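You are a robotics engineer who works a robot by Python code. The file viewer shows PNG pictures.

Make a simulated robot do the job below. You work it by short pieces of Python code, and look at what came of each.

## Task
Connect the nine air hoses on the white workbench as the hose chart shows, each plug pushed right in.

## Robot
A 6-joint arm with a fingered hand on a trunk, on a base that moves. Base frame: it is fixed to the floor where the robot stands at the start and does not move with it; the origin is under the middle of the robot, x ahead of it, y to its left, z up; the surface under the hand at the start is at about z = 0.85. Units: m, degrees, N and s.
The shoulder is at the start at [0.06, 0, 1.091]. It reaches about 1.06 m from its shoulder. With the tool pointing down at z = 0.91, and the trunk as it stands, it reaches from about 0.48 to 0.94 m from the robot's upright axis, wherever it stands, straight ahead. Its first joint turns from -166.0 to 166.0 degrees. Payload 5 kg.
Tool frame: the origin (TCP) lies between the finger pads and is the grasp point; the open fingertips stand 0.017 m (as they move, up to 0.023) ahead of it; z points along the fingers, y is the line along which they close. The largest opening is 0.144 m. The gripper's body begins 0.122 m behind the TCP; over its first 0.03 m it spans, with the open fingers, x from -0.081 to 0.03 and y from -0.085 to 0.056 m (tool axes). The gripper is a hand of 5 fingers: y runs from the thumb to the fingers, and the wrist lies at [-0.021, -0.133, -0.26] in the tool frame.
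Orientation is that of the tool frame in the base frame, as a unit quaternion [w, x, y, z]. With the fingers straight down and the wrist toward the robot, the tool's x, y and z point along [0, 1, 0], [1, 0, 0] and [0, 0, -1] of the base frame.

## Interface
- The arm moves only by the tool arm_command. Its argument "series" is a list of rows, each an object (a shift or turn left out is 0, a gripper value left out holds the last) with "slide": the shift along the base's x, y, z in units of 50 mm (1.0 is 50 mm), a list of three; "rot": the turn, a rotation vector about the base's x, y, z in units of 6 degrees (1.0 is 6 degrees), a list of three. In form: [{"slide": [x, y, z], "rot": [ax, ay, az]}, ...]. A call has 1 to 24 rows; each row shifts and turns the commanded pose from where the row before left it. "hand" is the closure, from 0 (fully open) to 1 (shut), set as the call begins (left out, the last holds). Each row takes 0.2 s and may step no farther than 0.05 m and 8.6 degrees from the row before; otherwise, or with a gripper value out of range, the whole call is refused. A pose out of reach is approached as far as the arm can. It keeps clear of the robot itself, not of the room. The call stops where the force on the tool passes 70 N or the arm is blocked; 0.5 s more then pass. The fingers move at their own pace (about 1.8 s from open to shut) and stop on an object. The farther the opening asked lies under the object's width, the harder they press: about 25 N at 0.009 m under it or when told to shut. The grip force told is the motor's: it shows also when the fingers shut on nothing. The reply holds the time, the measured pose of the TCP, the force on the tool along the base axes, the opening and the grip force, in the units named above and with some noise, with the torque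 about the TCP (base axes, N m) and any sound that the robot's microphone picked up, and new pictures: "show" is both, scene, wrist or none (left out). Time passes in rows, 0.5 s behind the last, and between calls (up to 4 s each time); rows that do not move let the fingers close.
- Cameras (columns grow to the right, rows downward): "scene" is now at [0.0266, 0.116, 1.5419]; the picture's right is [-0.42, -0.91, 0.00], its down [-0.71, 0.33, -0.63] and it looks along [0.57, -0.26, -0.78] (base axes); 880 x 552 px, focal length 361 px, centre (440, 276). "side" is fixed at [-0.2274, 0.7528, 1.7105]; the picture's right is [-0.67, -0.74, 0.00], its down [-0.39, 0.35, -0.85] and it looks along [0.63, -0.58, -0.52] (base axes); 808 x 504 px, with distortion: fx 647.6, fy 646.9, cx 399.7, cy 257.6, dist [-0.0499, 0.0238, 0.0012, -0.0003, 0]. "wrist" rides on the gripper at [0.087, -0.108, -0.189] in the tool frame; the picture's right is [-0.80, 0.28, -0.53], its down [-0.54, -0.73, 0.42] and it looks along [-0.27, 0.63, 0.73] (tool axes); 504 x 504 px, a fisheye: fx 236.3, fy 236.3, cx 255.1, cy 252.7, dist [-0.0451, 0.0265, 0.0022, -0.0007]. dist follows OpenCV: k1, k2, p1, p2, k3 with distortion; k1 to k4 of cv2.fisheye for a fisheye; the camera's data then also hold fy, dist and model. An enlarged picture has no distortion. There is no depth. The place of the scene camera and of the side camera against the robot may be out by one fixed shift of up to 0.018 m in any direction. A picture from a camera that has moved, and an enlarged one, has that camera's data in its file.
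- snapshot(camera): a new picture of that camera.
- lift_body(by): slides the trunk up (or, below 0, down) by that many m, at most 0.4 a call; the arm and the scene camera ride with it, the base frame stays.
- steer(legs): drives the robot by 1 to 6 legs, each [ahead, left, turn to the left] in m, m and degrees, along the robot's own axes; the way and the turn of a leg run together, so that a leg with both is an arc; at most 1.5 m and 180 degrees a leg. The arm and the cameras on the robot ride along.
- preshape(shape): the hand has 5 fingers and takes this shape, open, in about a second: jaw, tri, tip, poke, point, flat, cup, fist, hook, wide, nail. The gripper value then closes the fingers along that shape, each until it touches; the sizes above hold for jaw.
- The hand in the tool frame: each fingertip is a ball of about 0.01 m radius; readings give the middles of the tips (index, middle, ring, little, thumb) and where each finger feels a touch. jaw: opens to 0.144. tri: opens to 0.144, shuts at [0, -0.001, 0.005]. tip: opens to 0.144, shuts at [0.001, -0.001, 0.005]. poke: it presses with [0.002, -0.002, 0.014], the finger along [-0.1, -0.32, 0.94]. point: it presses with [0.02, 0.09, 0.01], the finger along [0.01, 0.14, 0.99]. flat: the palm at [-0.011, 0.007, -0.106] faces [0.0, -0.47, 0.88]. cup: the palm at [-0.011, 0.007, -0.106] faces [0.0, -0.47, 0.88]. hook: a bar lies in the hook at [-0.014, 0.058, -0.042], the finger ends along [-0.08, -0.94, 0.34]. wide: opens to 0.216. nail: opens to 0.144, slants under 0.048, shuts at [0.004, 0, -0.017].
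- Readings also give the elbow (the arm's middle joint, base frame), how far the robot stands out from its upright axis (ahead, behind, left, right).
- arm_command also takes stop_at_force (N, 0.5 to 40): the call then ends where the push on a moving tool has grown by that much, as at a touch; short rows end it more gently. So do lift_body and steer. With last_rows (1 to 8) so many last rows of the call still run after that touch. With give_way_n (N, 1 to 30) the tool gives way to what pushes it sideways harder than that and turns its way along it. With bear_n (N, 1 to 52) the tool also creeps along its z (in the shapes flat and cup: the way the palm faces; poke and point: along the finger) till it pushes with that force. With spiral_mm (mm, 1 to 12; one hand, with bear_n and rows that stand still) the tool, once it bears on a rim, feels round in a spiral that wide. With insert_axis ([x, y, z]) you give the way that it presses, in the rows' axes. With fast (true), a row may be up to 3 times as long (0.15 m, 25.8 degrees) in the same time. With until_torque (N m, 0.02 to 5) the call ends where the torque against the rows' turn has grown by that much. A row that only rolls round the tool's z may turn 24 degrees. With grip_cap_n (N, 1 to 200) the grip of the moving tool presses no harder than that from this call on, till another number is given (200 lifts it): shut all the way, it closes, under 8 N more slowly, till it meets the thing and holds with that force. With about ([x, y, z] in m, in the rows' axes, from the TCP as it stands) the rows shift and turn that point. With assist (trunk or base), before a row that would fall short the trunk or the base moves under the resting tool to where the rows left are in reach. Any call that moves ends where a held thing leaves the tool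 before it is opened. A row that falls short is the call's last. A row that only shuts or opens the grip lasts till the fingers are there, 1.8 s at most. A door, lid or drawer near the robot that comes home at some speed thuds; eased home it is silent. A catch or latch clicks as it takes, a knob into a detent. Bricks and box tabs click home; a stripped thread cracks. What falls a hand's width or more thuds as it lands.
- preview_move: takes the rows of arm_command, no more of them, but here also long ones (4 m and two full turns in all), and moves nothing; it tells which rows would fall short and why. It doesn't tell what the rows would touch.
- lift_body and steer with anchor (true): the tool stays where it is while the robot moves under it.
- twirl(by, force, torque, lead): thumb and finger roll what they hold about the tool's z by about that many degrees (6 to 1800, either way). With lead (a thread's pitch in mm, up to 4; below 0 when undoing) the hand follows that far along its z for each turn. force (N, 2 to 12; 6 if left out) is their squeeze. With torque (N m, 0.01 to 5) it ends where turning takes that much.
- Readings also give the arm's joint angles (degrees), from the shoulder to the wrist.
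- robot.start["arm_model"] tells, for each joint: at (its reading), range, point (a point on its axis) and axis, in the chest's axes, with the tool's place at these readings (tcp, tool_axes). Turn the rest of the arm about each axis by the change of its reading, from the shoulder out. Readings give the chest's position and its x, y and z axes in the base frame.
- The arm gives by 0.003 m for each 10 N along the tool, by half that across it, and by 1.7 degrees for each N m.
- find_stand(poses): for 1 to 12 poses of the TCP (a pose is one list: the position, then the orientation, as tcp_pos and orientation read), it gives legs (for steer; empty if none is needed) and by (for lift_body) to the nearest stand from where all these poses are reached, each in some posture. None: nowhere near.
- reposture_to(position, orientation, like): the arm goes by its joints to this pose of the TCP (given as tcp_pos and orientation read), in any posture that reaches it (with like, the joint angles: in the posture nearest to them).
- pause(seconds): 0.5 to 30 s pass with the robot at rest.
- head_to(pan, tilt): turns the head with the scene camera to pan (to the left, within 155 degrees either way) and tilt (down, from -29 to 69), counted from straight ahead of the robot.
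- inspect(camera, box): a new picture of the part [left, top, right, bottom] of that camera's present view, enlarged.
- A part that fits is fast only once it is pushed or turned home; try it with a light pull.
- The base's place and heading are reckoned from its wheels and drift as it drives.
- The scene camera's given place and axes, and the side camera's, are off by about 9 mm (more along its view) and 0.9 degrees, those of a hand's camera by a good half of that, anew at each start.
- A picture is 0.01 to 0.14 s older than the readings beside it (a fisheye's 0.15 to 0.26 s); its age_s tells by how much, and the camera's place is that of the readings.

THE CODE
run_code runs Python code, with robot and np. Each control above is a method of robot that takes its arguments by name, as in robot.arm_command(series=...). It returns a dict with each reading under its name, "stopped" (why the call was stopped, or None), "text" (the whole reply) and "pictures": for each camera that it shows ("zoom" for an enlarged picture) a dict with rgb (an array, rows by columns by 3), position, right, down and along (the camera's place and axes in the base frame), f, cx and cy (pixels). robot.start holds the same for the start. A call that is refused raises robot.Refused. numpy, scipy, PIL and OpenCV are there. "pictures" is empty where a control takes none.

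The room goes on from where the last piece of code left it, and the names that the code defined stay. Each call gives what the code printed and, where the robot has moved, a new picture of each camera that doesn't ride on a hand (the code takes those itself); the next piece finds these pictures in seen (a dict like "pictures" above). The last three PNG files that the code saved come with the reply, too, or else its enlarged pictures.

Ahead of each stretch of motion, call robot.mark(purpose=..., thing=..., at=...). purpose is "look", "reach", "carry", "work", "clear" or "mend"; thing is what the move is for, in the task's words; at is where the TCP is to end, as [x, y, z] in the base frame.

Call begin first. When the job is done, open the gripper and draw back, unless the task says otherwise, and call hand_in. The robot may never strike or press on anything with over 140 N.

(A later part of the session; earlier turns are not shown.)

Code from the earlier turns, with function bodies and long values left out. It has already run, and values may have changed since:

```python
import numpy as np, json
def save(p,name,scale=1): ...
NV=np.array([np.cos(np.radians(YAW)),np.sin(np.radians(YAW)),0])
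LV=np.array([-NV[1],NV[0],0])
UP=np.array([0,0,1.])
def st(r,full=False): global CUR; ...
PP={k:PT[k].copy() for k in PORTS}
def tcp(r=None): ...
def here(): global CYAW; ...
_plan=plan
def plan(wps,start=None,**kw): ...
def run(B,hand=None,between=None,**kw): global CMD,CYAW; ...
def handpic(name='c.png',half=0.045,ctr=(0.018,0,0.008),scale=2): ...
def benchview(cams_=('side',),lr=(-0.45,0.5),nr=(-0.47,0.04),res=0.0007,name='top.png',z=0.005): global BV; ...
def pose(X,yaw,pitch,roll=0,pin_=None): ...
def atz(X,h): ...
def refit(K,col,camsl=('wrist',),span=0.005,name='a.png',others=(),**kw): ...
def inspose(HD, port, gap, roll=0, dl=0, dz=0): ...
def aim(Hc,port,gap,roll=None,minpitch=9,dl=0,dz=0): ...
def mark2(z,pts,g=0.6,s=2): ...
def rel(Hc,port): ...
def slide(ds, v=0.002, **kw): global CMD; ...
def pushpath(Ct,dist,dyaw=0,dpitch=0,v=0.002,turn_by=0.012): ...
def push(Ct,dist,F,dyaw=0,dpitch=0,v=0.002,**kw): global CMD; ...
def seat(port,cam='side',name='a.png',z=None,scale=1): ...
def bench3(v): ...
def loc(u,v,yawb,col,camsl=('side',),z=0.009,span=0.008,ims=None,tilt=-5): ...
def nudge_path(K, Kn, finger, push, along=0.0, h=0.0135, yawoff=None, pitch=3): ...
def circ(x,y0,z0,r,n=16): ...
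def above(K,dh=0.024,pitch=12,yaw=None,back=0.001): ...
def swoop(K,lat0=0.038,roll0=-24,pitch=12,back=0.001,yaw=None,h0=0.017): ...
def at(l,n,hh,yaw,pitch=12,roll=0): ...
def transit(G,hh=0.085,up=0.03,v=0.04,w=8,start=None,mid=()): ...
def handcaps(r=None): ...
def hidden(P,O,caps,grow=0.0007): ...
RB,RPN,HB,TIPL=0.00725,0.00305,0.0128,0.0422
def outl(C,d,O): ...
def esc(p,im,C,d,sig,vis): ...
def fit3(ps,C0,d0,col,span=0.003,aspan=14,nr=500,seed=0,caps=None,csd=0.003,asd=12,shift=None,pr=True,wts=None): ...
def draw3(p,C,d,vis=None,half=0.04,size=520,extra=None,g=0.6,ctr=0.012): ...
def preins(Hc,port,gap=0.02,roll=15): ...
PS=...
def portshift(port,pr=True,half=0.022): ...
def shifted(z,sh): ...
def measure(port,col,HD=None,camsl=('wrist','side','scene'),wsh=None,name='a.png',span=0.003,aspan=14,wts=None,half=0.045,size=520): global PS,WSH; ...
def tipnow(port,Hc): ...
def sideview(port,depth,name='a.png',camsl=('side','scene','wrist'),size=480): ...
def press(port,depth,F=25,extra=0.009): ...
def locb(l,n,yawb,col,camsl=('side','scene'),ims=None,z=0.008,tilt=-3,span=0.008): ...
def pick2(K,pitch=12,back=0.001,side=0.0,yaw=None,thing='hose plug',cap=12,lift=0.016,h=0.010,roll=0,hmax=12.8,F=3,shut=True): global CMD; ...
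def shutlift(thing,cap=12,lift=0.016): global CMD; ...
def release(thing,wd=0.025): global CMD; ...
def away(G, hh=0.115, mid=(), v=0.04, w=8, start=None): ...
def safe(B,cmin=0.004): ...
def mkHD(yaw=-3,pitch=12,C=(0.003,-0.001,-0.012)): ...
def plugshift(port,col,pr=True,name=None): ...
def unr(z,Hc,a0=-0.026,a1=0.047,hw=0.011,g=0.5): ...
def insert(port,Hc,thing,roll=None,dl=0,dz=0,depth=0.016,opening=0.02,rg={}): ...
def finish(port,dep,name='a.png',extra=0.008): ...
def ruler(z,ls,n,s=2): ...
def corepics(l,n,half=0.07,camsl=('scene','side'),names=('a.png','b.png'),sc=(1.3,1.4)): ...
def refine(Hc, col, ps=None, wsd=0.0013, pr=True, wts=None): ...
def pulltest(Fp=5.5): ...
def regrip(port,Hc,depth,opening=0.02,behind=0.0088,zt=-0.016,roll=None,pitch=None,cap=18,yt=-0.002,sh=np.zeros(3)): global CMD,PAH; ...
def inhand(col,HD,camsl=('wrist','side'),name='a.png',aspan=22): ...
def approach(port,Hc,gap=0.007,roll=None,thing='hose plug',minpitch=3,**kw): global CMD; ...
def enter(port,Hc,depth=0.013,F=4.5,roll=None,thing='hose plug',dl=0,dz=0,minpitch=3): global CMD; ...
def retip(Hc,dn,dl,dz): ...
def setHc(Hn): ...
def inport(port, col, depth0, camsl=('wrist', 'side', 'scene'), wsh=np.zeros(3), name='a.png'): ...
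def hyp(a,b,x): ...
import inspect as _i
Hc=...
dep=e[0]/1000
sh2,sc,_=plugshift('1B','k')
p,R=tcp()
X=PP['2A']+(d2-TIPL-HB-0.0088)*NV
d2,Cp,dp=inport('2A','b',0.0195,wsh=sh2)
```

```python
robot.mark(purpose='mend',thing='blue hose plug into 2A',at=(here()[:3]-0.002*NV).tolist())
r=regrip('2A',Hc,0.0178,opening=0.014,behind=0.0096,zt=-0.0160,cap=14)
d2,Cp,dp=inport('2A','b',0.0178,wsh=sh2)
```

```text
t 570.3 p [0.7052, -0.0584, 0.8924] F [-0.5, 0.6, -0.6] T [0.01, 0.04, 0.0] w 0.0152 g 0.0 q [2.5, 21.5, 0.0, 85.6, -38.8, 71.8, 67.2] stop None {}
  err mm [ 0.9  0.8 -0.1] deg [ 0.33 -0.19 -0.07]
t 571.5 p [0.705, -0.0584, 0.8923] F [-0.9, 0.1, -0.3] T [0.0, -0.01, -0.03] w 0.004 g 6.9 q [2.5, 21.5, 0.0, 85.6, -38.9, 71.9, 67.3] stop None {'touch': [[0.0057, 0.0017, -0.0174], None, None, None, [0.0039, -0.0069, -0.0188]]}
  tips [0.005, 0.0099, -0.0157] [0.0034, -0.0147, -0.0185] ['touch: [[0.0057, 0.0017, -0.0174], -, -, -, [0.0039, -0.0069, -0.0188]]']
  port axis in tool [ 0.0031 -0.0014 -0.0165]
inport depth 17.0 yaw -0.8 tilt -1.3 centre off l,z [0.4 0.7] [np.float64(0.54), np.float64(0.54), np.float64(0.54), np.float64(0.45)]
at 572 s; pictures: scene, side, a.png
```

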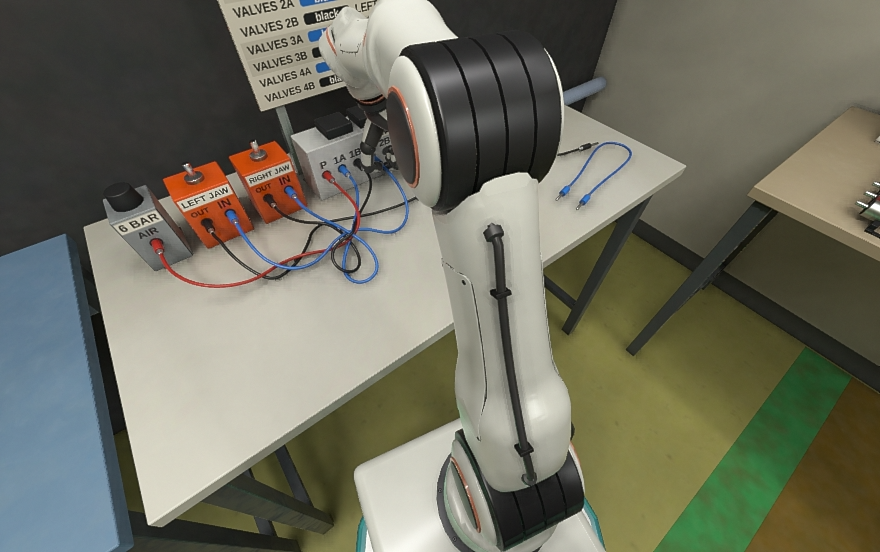

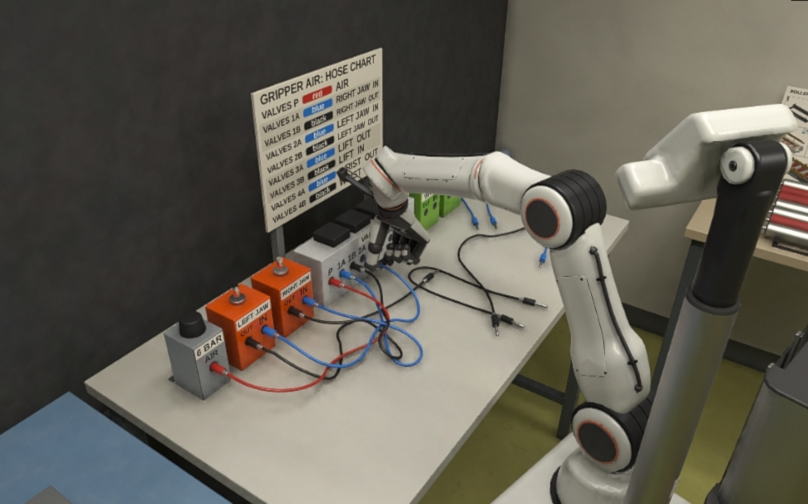

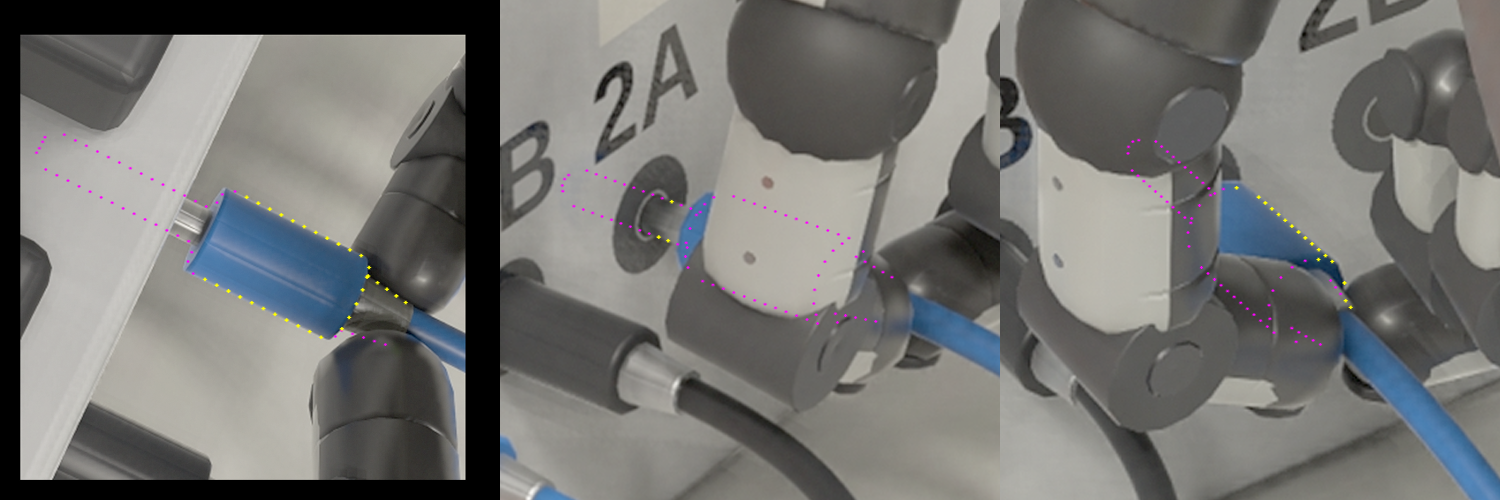

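```python
robot.mark(purpose='work',thing='blue hose plug into 2A',at=(here()[:3]+0.0135*NV).tolist())
sn=finish('2A',0.017)
sh2,sc,_=plugshift('1B','k'); sh3,sc,_=plugshift('2A','b')
```

```text
t 573.2 p [0.7186, -0.0544, 0.8929] F [-20.2, -2.9, 0.7] T [0.03, -0.32, -0.17] w 0.002 g 13.8 q [2.1, 24.2, 0.0, 81.9, -39.3, 73.5, 67.1] stop None {'touch': [[0.0081, 0.005, -0.0159], None, None, None, [0.0021, -0.0059, -0.0178]], 'heard': 'snap'}
  >> ['touch: [[0.0081, 0.005, -0.0159], -, -, -, [0.0021, -0.0059, -0.0178]]', 'heard: snap']
  err mm [-6.3 -0.7  0.6] deg [-0.33  0.17 -0.1 ]
  moved n,l,z [14.1  0.8  0.6] F n,l,z [-20.3   1.8   0.7]
  pinch n -31.7
snap True
t 574.4 p [0.7162, -0.0554, 0.8918] F [5.4, 1.5, 0.0] T [0.0, 0.11, -0.01] w 0.0017 g 13.6 q [2.3, 23.1, 0.0, 83.2, -39.0, 72.7, 66.8] stop None {'touch': [[0.0065, 0.0018, -0.0161], None, None, None, [0.0031, -0.0047, -0.0175]]}
  >> ['touch: [[0.0065, 0.0018, -0.0161], -, -, -, [0.0031, -0.0047, -0.0175]]']
  err mm [ 8.9  1.7 -1.1] deg [0.48 0.08 0.07]
  moved n,l,z [-2.6 -0.4 -1.1] F n,l,z [5.6 0.2 0. ]
pull 5.6
plugshift 1B n -0.4 s 1.5 score 0.87 n,l,z [-0.4  1.5 -0. ]
plugshift 2A n -0.3 s 0.5 score 0.72 n,l,z [-0.3  0.5 -0.1]
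at 574 s; pictures: scene, side, a.png
```

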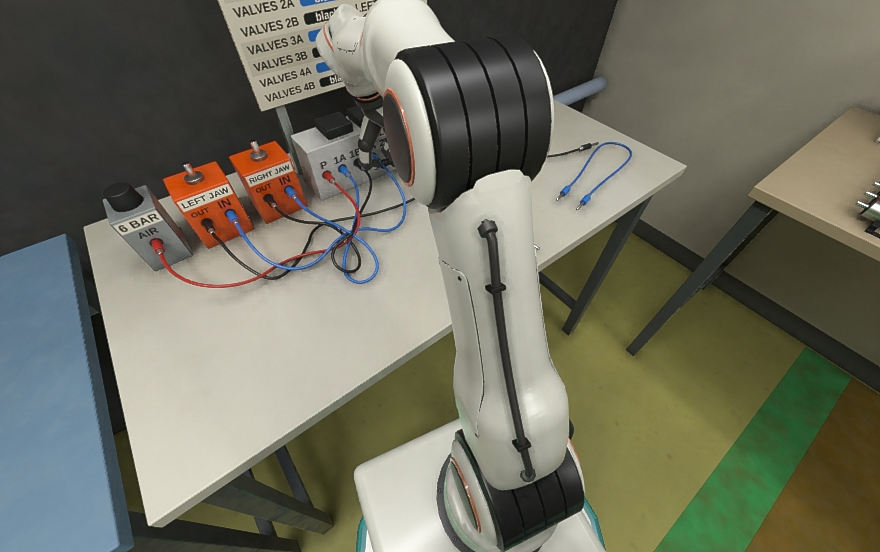

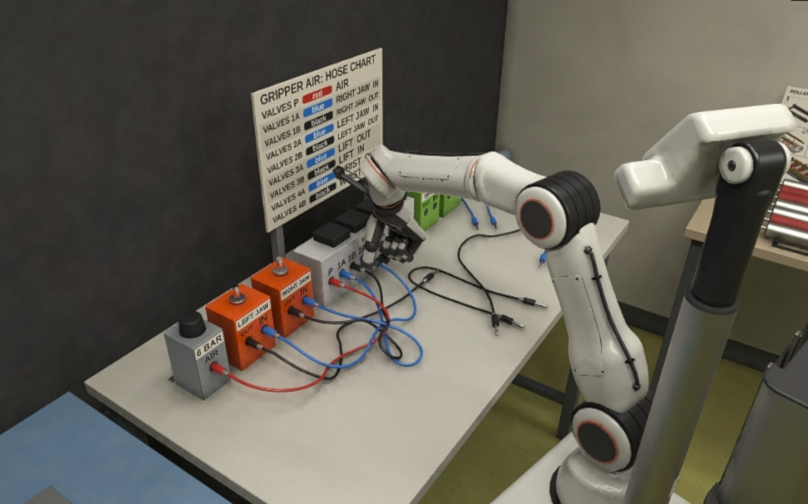

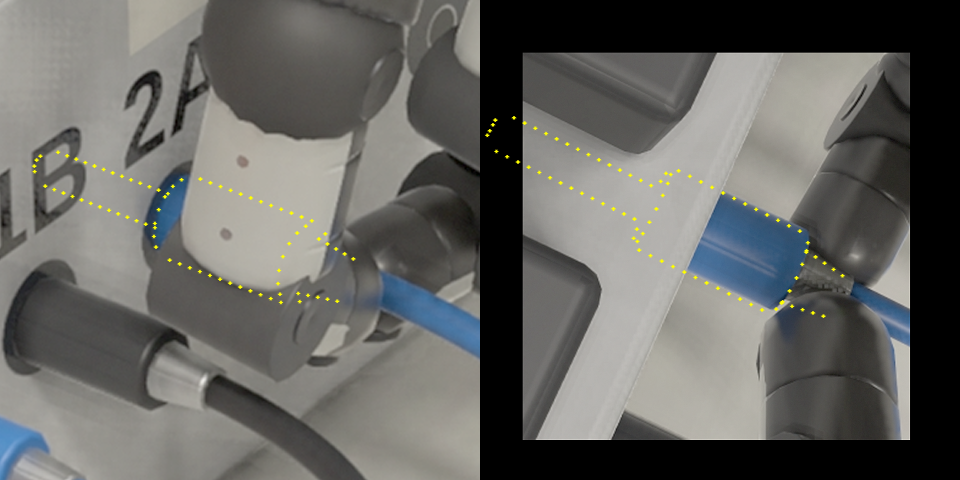

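```python
o=benchview(('side',),lr=(-0.40,0.1),nr=(-0.42,0.04),res=0.0005)
ims=[]
K=locb(-0.2,-0.127,-90,'k',camsl=('side',),ims=ims,z=0.0075,tilt=-3,span=0.008)
save(np.hstack(ims),'b.png',2)
```

```text
loc [ 0.6459 -0.1631  0.8582] yaw -77.9 tilt -2.7 score 0.56 bench [-0.1984 -0.1284  0.0075]
at 574 s; pictures: top0.png, b.png
```

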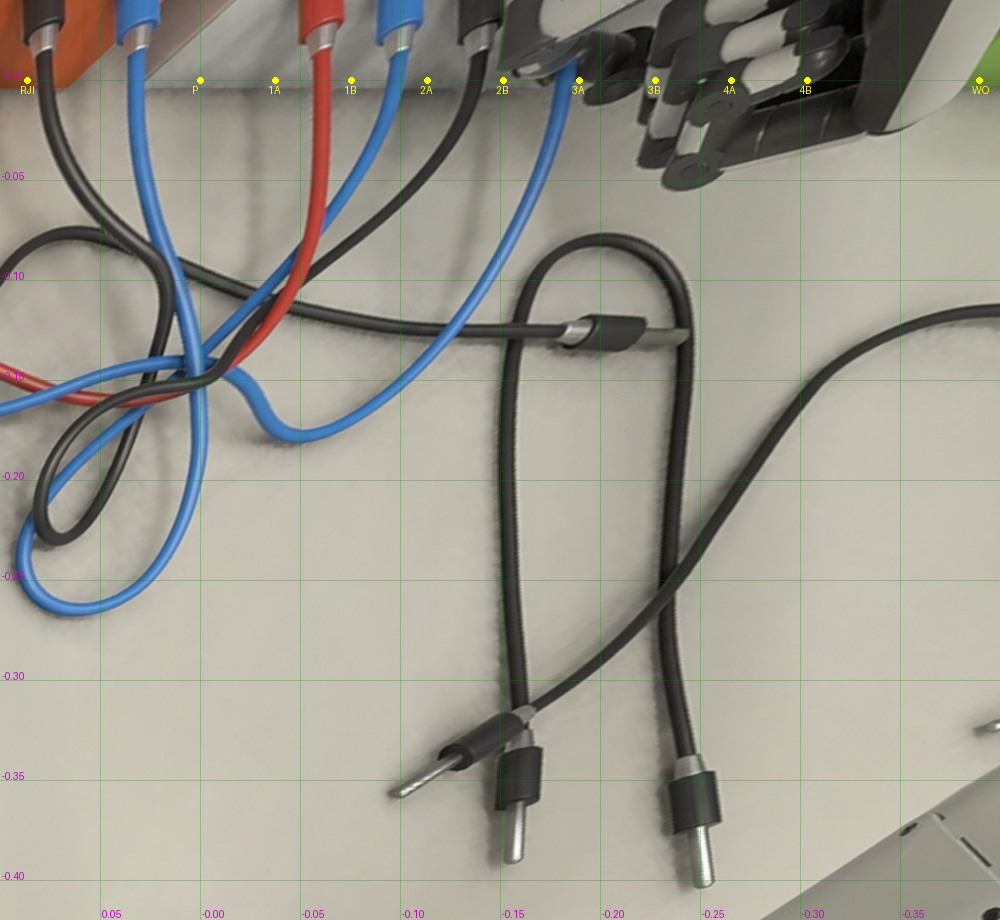

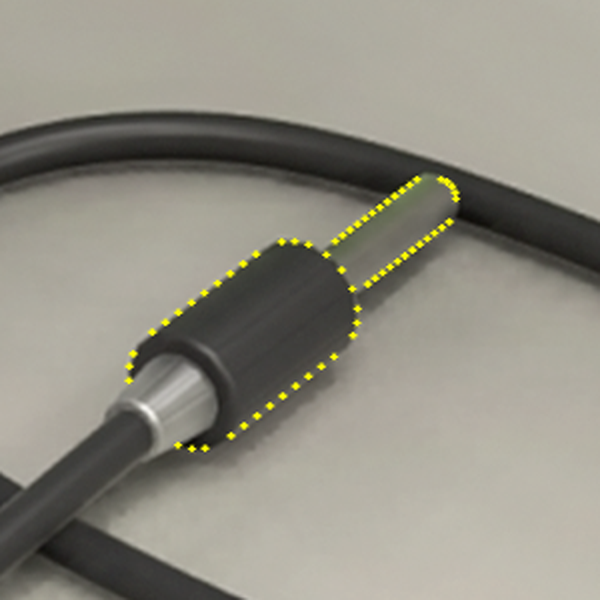

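```python
G=pose(atz(K[0],0.04),K[1],13,7)
B=away(G,hh=0.115,mid=[at(-0.15,-0.105,0.115,-28,12,13)],w=8)
if safe(B):
    release('blue hose plug in 2A',0.026)
    B=away(G,hh=0.115,mid=[at(-0.15,-0.105,0.115,-28,12,13)],w=8)
    robot.mark(purpose='reach',thing='black hose free plug',at=G[:3].tolist())
    r=run(B)
    K2=refit(K,'k',camsl=('wrist',),span=0.005)
    seat('2A',name='b.png',scale=0.6)
```

```text
rows 14 end q [  6.  41.   0.  61. -67. 131. 119.] err 0.0000 margins [158.  77.  57.  94.  30.  53.] j6min 73 maxstep 7.0 wrist n max -0.024
  clearance to boxes [('thenar', 21), ('ixMCP', 24), ('thTip', 24)] to bench [('ixTip', 28), ('ixDIP', 32)]
PREVIEW: every row is in reach
t 576.4 p [0.7157, -0.0558, 0.8918] F [1.2, -0.4, 0.2] T [0.01, 0.02, -0.01] w 0.0272 g 0.1 q [2.3, 23.1, 0.0, 83.2, -38.9, 72.6, 66.8] stop None {}
  tips [0.003, 0.0241, -0.0158] [0.0031, -0.0257, -0.0177] []
t 579.6 p [0.6441, -0.1664, 0.875] F [0.1, 0.2, 0.4] T [-0.01, -0.02, 0.02] w 0.0274 g 0.1 q [5.6, 40.8, 0.0, 61.1, -67.4, 130.9, 119.3] stop None {}
  err mm [-2.9 -3.3  1.1] deg [ 0.22  0.17 -0.22]
refit [ 0.6482 -0.1622  0.8582] -75.2 3.8 score 0.30 moved mm [2.3 0.8 0. ] bench [-0.1981 -0.126   0.0075]
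at 580 s; pictures: scene, side, a.png, b.png
```

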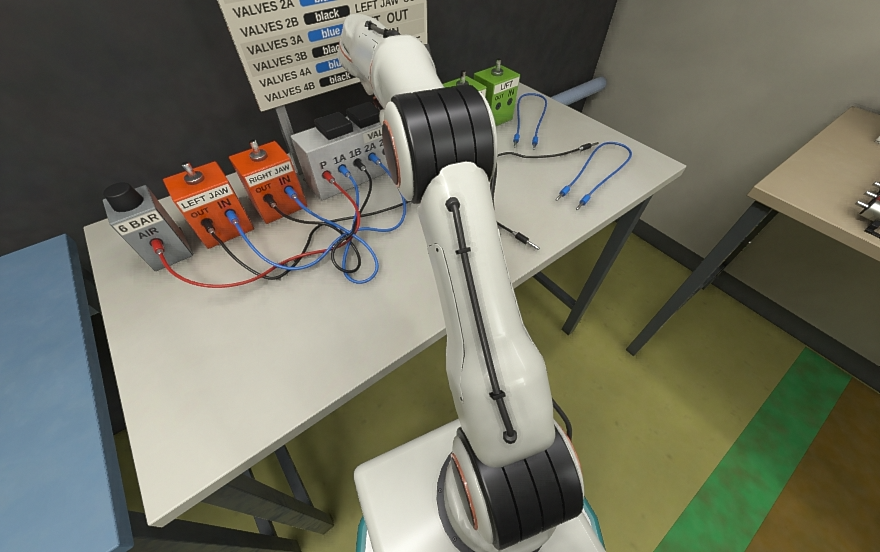

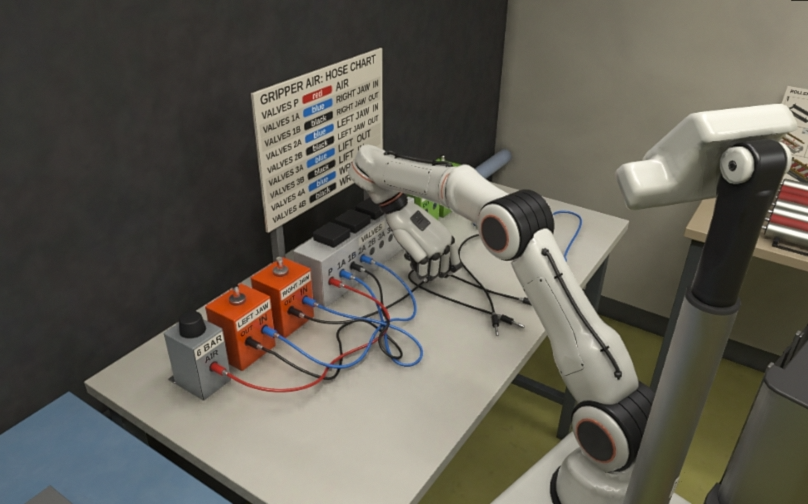

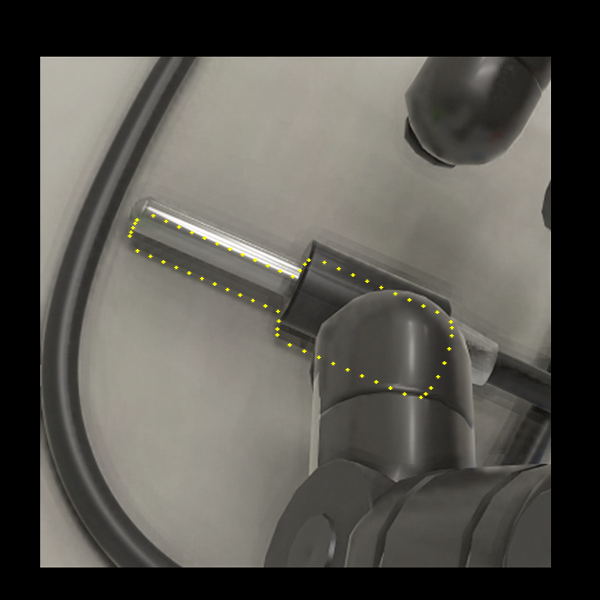

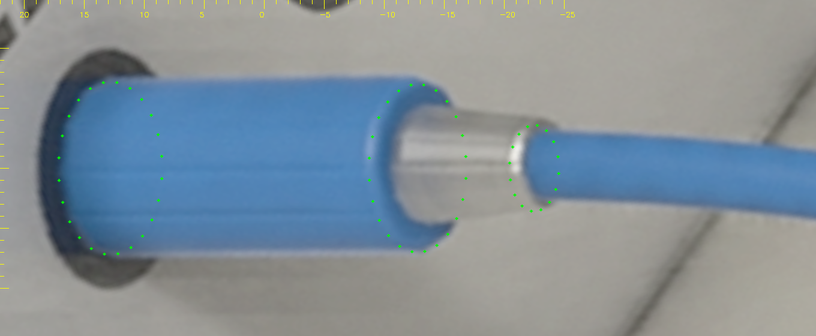

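```python
ok=pick2(K,pitch=13,back=0.0015,side=-0.001,roll=6,h=0.0125,hmax=15,F=4,thing='black hose free plug',shut=False)
```

```text
t 582.1 p [0.6472, -0.1599, 0.845] F [-0.6, 1.2, 3.0] T [0.01, 0.11, 0.01] w 0.0263 g 0.0 q [5.2, 42.7, 0.0, 62.2, -64.8, 127.6, 122.6] stop stopped in row 9: the force on the tool changed by as much as was asked; the commanded pose now lies on the row's line, as far along as the tool got {'touch': [[0.0001, 0.0265, -0.007], None, None, None, None]}
  >> ['touch: [[0.0001, 0.0265, -0.007], -, -, -, -]']
  tip heights [8.7, 14.8] pinch off [1.8 2. ]
at 582 s; pictures: scene, side, a.png
```

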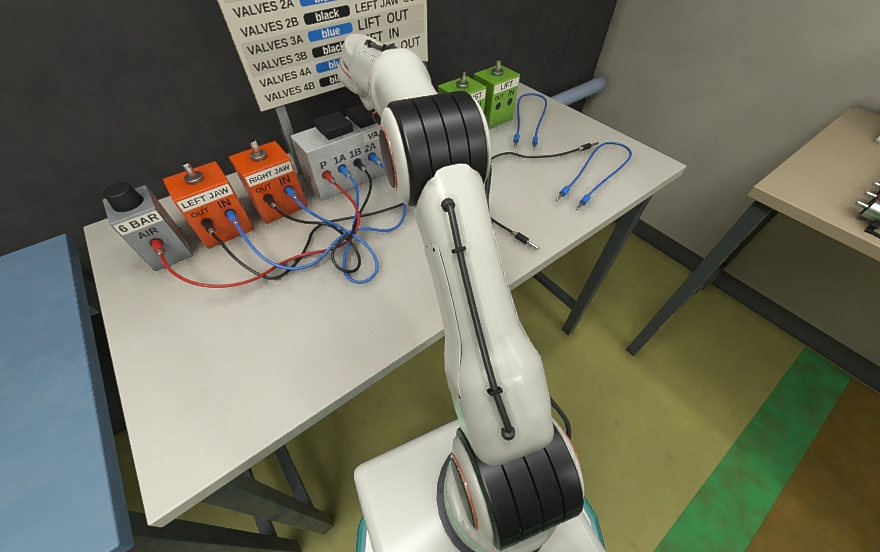

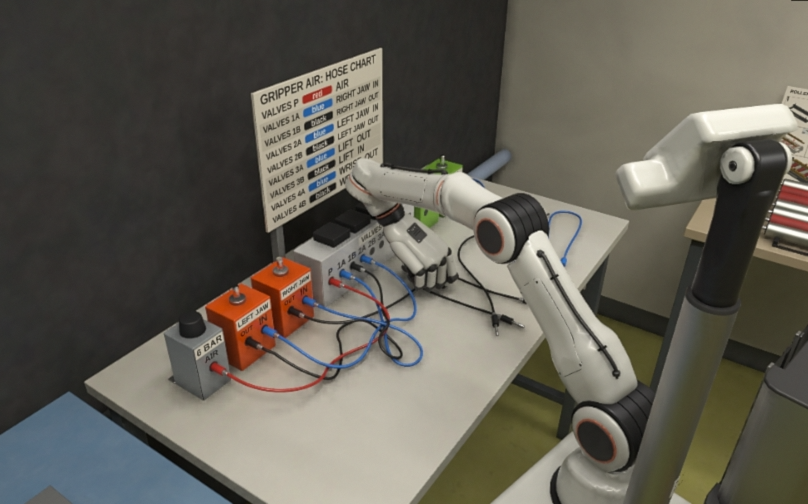

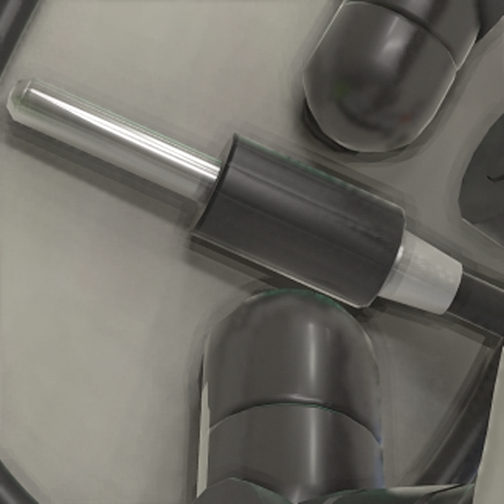

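```python
shutlift('black hose plug to 2B',cap=14,lift=0.018)
handpic('a.png',half=0.045,ctr=(0.012,-0.005,-0.012),scale=1)
```

```text
t 584.4 p [0.6466, -0.1603, 0.8449] F [-1.1, 0.3, 3.5] T [0.01, 0.02, -0.04] w 0.0084 g 5.1 q [5.2, 42.8, 0.0, 62.2, -64.6, 127.3, 122.8] stop None {'touch': [[0.0019, 0.0091, -0.012], None, None, None, [0.0036, -0.009, -0.0147]]}
  tips [0.0048, 0.0132, -0.0157] [0.0031, -0.018, -0.0181] ['touch: [[0.0019, 0.0091, -0.012], -, -, -, [0.0036, -0.009, -0.0147]]']
t 585.8 p [0.6478, -0.1612, 0.8619] F [0.2, -0.2, -0.7] T [-0.05, 0.01, 0.02] w 0.0071 g 14.1 q [5.2, 42.4, 0.0, 60.5, -66.8, 130.5, 120.0] stop None {'touch': [[0.0042, 0.0054, -0.0143], None, None, None, [0.0031, -0.0077, -0.015]]}
  >> ['touch: [[0.0042, 0.0054, -0.0143], -, -, -, [0.0031, -0.0077, -0.015]]']
  err mm [ 1.2 -0.9 -1. ] deg [0. 0. 0.]
at 586 s; pictures: scene, side, a.png
```

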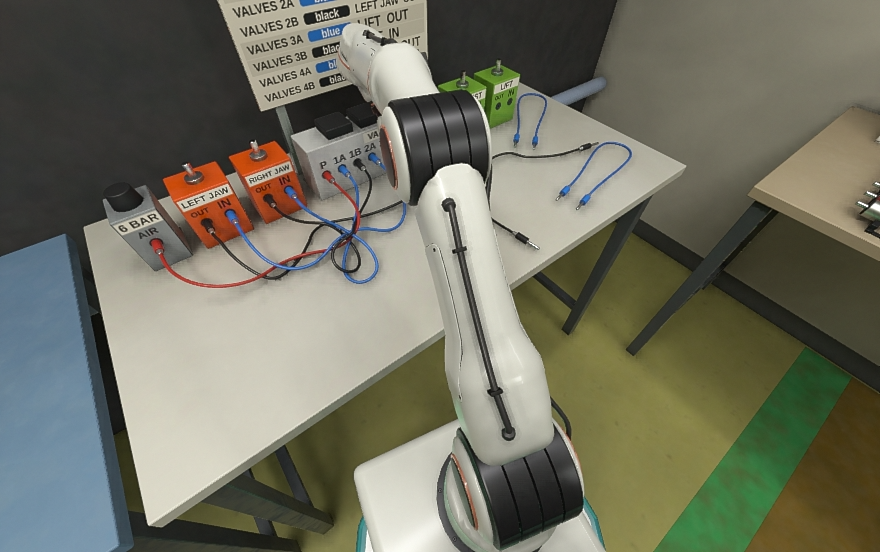

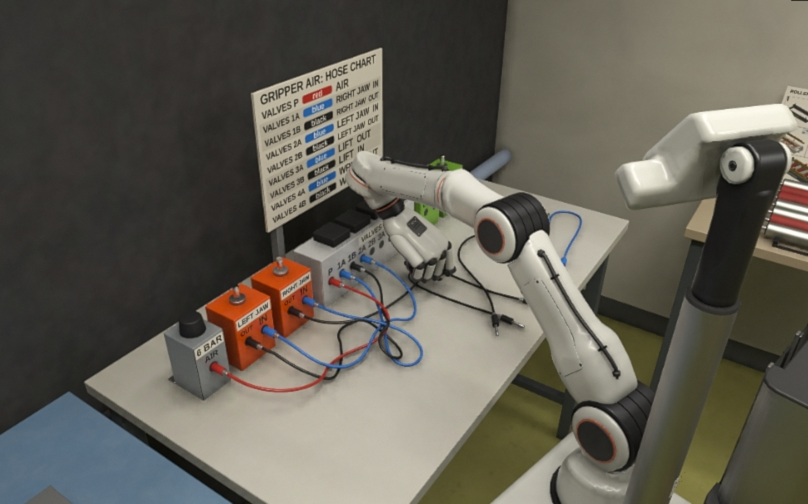

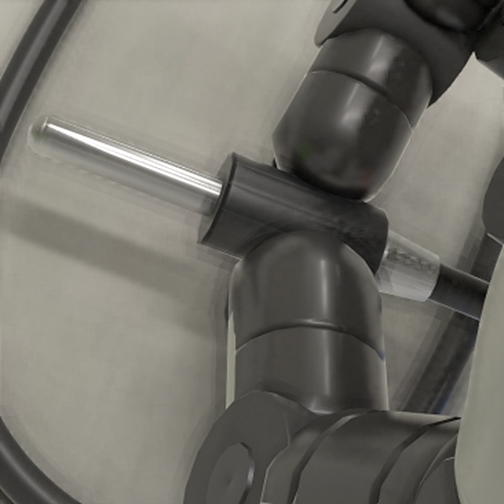

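```python
HD=mkHD(-5,10,C=(0.006,-0.0012,-0.012))
Gp=preins(HD,'2B',gap=0.022,roll=17)+[0,0,.001,0,0,0]
B=plan([at(-0.194,-0.122,0.052,-62,12,9),at(-0.177,-0.105,0.068,-28,11,14),Gp+np.r_[-0.014*NV+0.004*UP-0.004*LV,-8,0,0],Gp],v=0.02,w=7)
if safe(B):
    robot.mark(purpose='carry',thing='black hose plug to 2B',at=Gp[:3].tolist())
    r=run(B,grip_cap_n=17)
    sh,sc,_=plugshift('2A','b')
    Hc=measure('2B','k',HD,wsh=sh)
    save(np.hstack([draw3(z,Hc['Cw'],Hc['dw'],v,half=0.016,size=500,ctr=0.036) for z,v in list(zip(PS,Hc['vis']))]),'b.png')
```

```text
rows 14 end q [  6.  21.   0.  85. -41.  74.  67.] err 0.0000 margins [158.  76.  59.  97.  33.  52.] j6min 74 maxstep 6.0 wrist n max -0.020
  clearance to boxes [('thenar', 51), ('thIP', 53), ('flange', 55)] to bench [('ixTip', 17), ('thTip', 21)]
PREVIEW: every row is in reach
t 589.1 p [0.6945, -0.1011, 0.8955] F [-0.2, 0.8, -0.3] T [-0.03, -0.06, -0.03] w 0.0069 g 17.1 q [5.7, 21.3, 0.0, 85.2, -41.1, 74.5, 67.3] stop None {'touch': [[0.0042, 0.0055, -0.0143], None, None, None, [0.0027, -0.0086, -0.0149]]}
  >> ['touch: [[0.0042, 0.0055, -0.0143], -, -, -, [0.0027, -0.0086, -0.0149]]']
  err mm [ 1.2 -0.  -1.7] deg [-0.29 -0.01  0.07]
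plugshift 2A n 0.2 s 0.6 score 0.73 n,l,z [ 0.2  0.6 -0. ]
   side port off l 0.0 z -0.0 (0.99)
fit3 C [ 0.006  -0.0017 -0.0109] yaw -0.8 pitch 3.5 scores [0.47, 0.17, 0.3] alt [(0.013, [-0.4, -0.7, -8.1]), (0.086, [0.5, -0.7, -1.3])]
  tip n,l,z [-21.1  -4.1   2.1] axis yaw -6.2 tilt 5.0
at 591 s; pictures: scene, side, a.png, b.png
```

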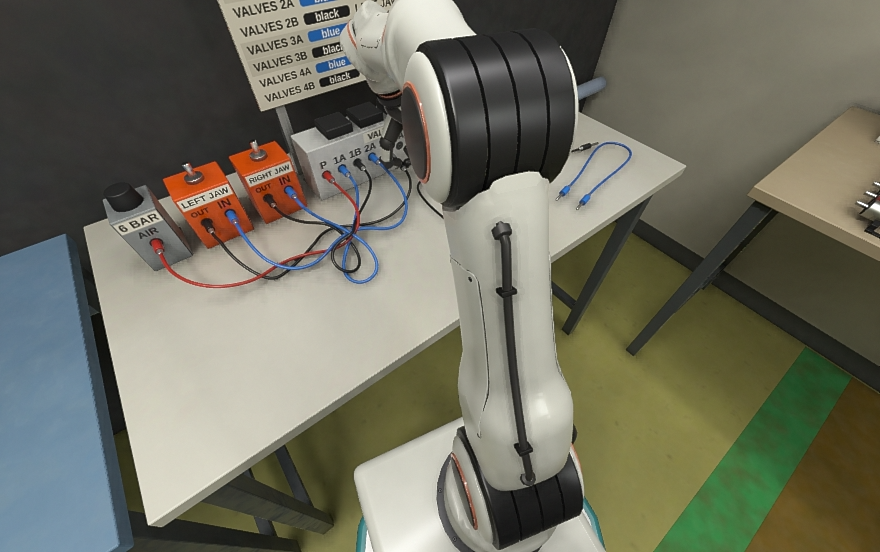

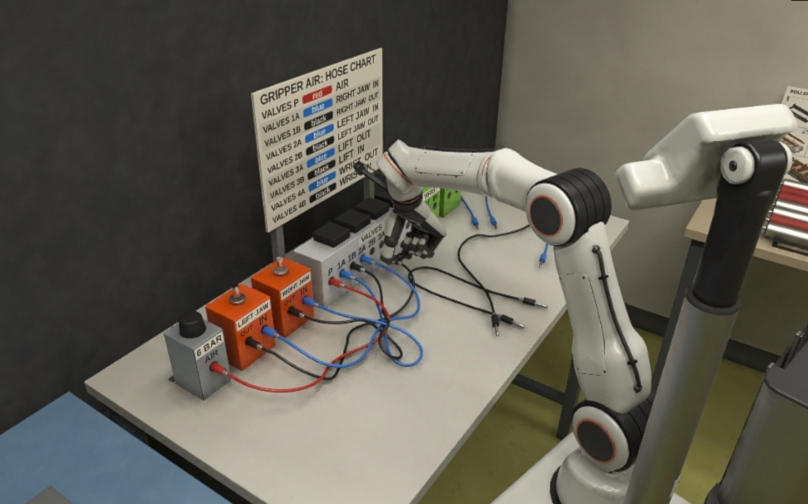

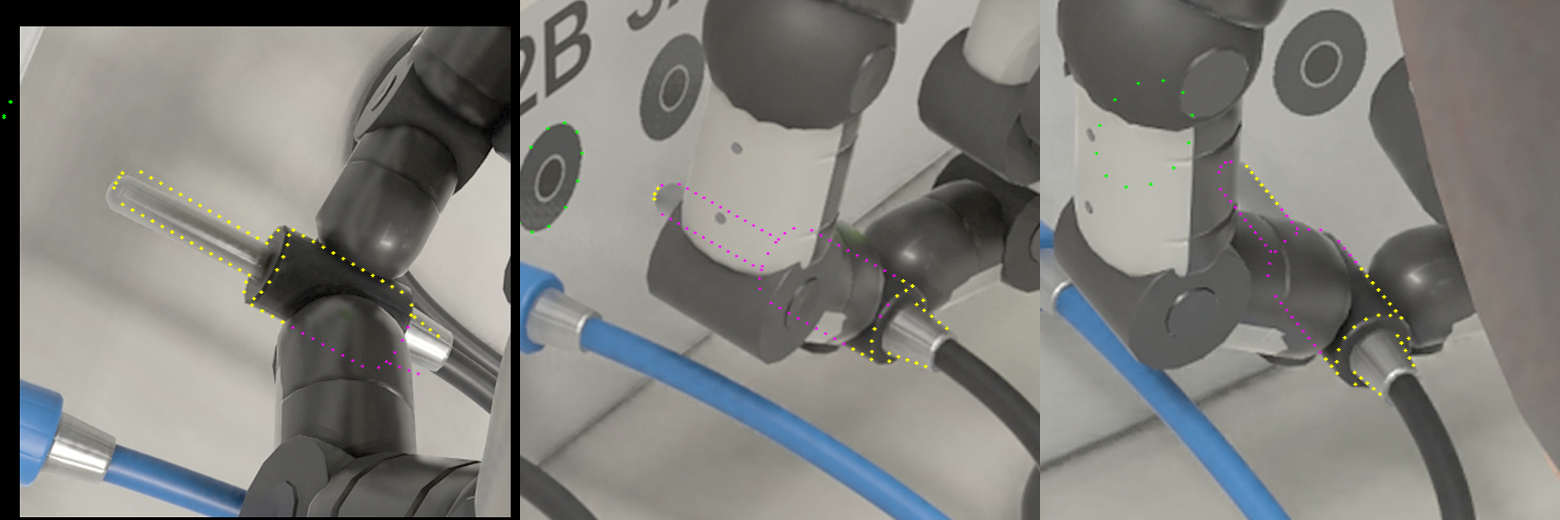

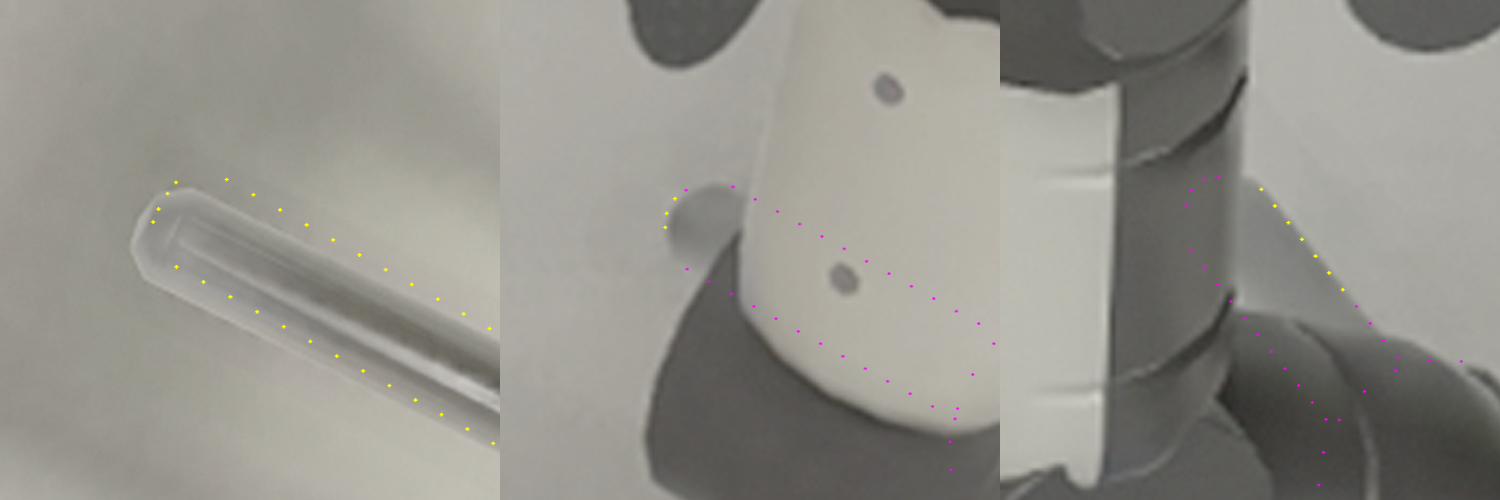

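```python
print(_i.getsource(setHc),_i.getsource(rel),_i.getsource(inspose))
Hn=retip(Hc,-0.3,1.55,0.9)
save(np.hstack([draw3(z,Hn['Cw'],Hn['dw'],v,half=0.016,size=500,ctr=0.036) for z,v in list(zip(PS,Hc['vis']))]),'b.png')
save(np.hstack([draw3(z,Hn['Cw'],Hn['dw'],v,half=0.022,size=500,ctr=-0.008) for z,v in list(zip(PS,Hc['vis']))]),'a.png')
```

```text
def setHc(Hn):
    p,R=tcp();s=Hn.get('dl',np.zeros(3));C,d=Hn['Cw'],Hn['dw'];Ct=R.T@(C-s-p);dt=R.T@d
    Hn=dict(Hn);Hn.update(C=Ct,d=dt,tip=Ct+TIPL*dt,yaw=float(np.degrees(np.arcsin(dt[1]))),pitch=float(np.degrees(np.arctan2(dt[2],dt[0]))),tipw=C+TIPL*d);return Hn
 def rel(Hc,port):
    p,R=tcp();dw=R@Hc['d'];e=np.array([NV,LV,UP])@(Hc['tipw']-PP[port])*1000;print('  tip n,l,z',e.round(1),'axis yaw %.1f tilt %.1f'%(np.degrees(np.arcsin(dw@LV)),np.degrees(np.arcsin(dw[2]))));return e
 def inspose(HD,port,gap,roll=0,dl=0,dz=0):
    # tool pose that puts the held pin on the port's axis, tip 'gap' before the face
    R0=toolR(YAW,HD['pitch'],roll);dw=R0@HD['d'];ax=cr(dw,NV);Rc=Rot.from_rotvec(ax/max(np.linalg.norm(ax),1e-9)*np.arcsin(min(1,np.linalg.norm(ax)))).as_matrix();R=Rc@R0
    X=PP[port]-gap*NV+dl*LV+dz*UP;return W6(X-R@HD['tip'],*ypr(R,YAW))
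at 591 s; pictures: b.png, a.png
```

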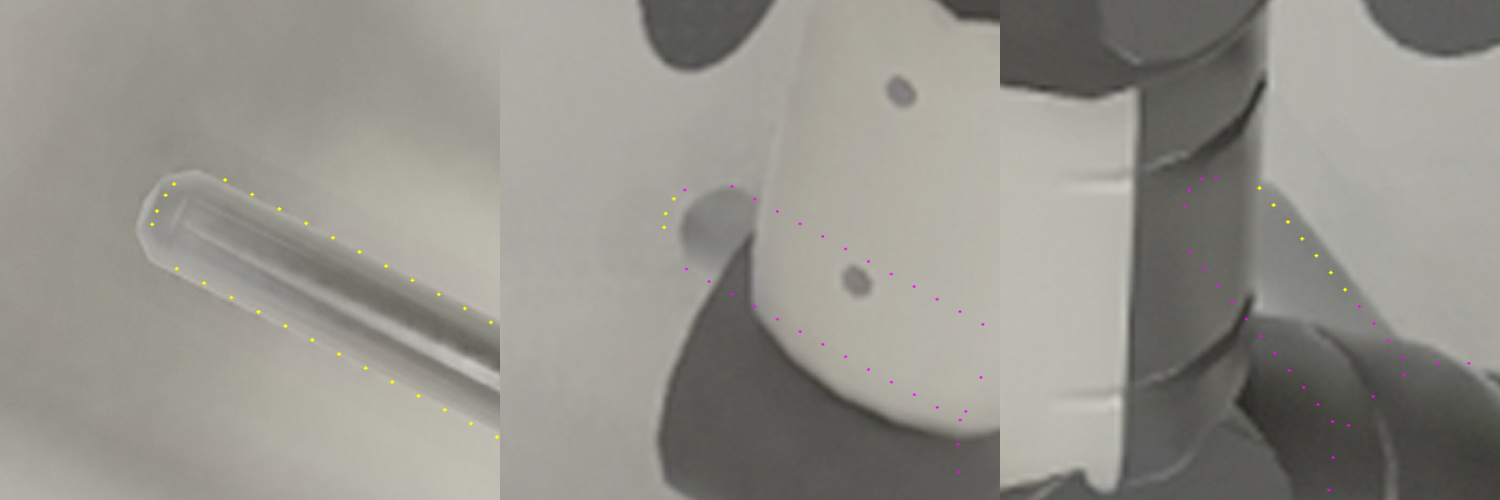

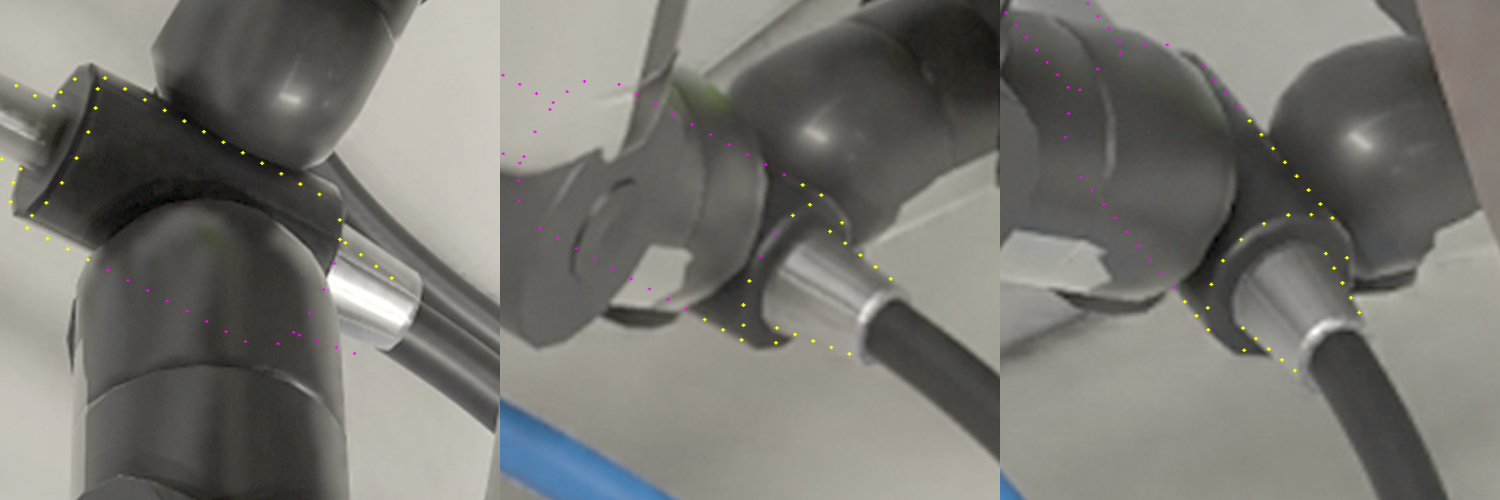

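```python
tip=Hn['Cw']+TIPL*Hn['dw'];rear=Hn['Cw']-0.015*Hn['dw']+(-1.1*LV-0.9*UP-0.3*NV)*0.001
tip=tip+(-0.3*LV+0.2*UP)*0.001
d=(tip-rear)/np.linalg.norm(tip-rear);Hn2=dict(Hn);Hn2['dw']=d;Hn2['Cw']=tip-TIPL*d;Hn2=setHc(Hn2);rel(Hn2,'2B')
Hm=refine(Hn2,'k');Hm['e']=rel(Hm,'2B')
save(np.vstack([np.hstack([draw3(z,Hm['Cw'],Hm['dw'],v,half=0.016,size=450,ctr=0.036) for z,v in list(zip(Hm['ps'],Hm['vis']))]),np.hstack([draw3(z,Hm['Cw'],Hm['dw'],v,half=0.022,size=450,ctr=-0.008) for z,v in list(zip(Hm['ps'],Hm['vis']))])]),'a.png')
```

```text
tip n,l,z [-21.   -2.9   3.3] axis yaw -3.8 tilt 7.0
refine C [ 0.006  -0.0008 -0.0097] yaw -3.4 pitch 1.9 wrist shift n,l,z [-0.8 -0.3  0.4] scores [0.5, 0.19, 0.29]
  tip n,l,z [-21.7  -3.4   2.7] axis yaw -4.2 tilt 7.2
at 591 s; pictures: a.png
```

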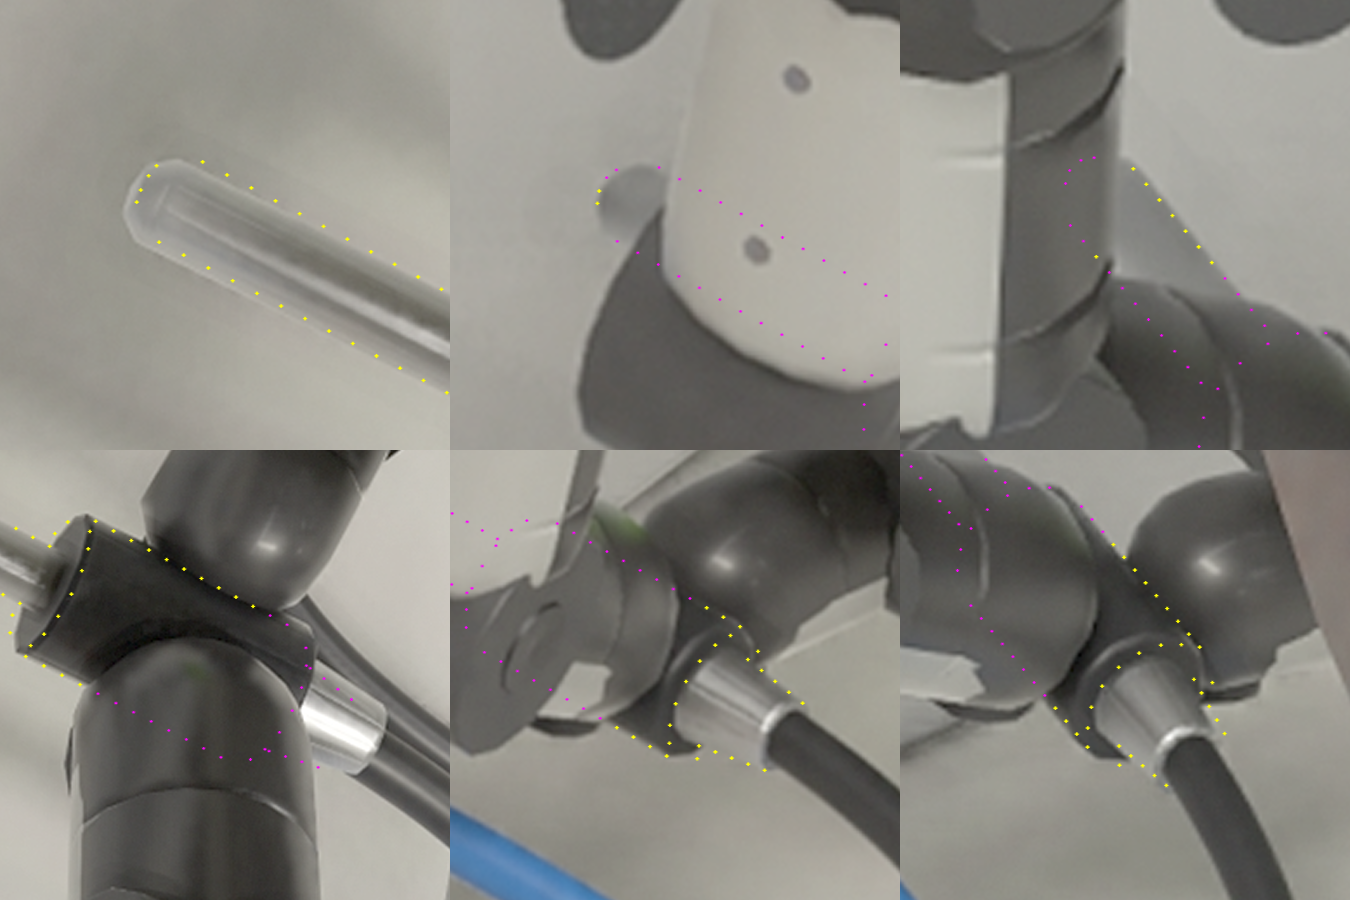

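```python
G1=aim(Hm,'2B',0.008,18,minpitch=2);print(G1)
B=_plan([G1],start=here(),v=0.005,w=2.5,ease=False,nmin=2)
if safe(B):
    robot.mark(purpose='work',thing='black hose plug into 2B',at=(G1[:3]+0.024*NV).tolist())
    r=run(B,stop_at_force=5)
    sh,sc,_=plugshift('2A','b')
    Hc=measure('2B','k',Hm,wsh=sh,span=0.0015,aspan=6,name=None)
    Hm=refine(Hc,'k');Hm['e']=rel(Hm,'2B')
    def show2(Hm): save(np.vstack([np.hstack([draw3(z,Hm['Cw'],Hm['dw'],v,half=0.016,size=450,ctr=0.036) for z,v in list(zip(Hm.get('ps',PS),Hm['vis']))]),np.hstack([draw3(z,Hm['Cw'],Hm['dw'],v,half=0.022,size=450,ctr=-0.008) for z,v in list(zip(Hm.get('ps',PS),Hm['vis']))])]),'a.png')
    show2(Hm)
```

```text
[ 0.7061 -0.0978  0.8979  9.6578  2.     17.9682]
rows 3 end q [  5.  28.   0.  74. -44.  85.  56.] err 0.0000 margins [158.  90.  62. 120.  79. 105.] j6min 74 maxstep 4.0 wrist n max -0.082
  clearance to boxes [('thenar', 30), ('ixMCP', 33), ('thMCP', 36)] to bench [('ixDIP', 45), ('ixTip', 46)]
PREVIEW: every row is in reach
t 592.1 p [0.705, -0.0974, 0.8996] F [0.2, 0.8, -0.9] T [-0.01, -0.01, 0.01] w 0.0059 g 7.2 q [5.4, 27.9, 0.0, 74.5, -43.7, 85.4, 56.0] stop None {'touch': [[0.003, 0.0048, -0.0113], None, None, None, [0.0022, -0.0086, -0.0132]]}
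  >> ['touch: [[0.003, 0.0048, -0.0113], -, -, -, [0.0022, -0.0086, -0.0132]]']
  err mm [-1.1  0.4  1.7] deg [ 0.03 -0.23  0.02]
plugshift 2A n -0.8 s 0.7 score 0.79 n,l,z [-0.8  0.7  0.2]
   side port off l -0.1 z -0.0 (0.97)
fit3 C [ 0.0067 -0.0007 -0.0083] yaw 1.1 pitch 2.1 scores [0.54, 0.16, 0.14] alt [(0.006, [-0.0, 0.5, 1.0])]
  tip n,l,z [-7.5 -1.8 -1.3] axis yaw -4.4 tilt -0.6
refine C [ 0.0066 -0.0002 -0.0077] yaw 1.9 pitch 3.6 wrist shift n,l,z [ 0.2 -0.1  0.1] scores [0.53, 0.16, 0.15]
  tip n,l,z [-7.5 -2.4 -3.2] axis yaw -4.7 tilt -2.3
at 593 s; pictures: scene, side, a.png
```

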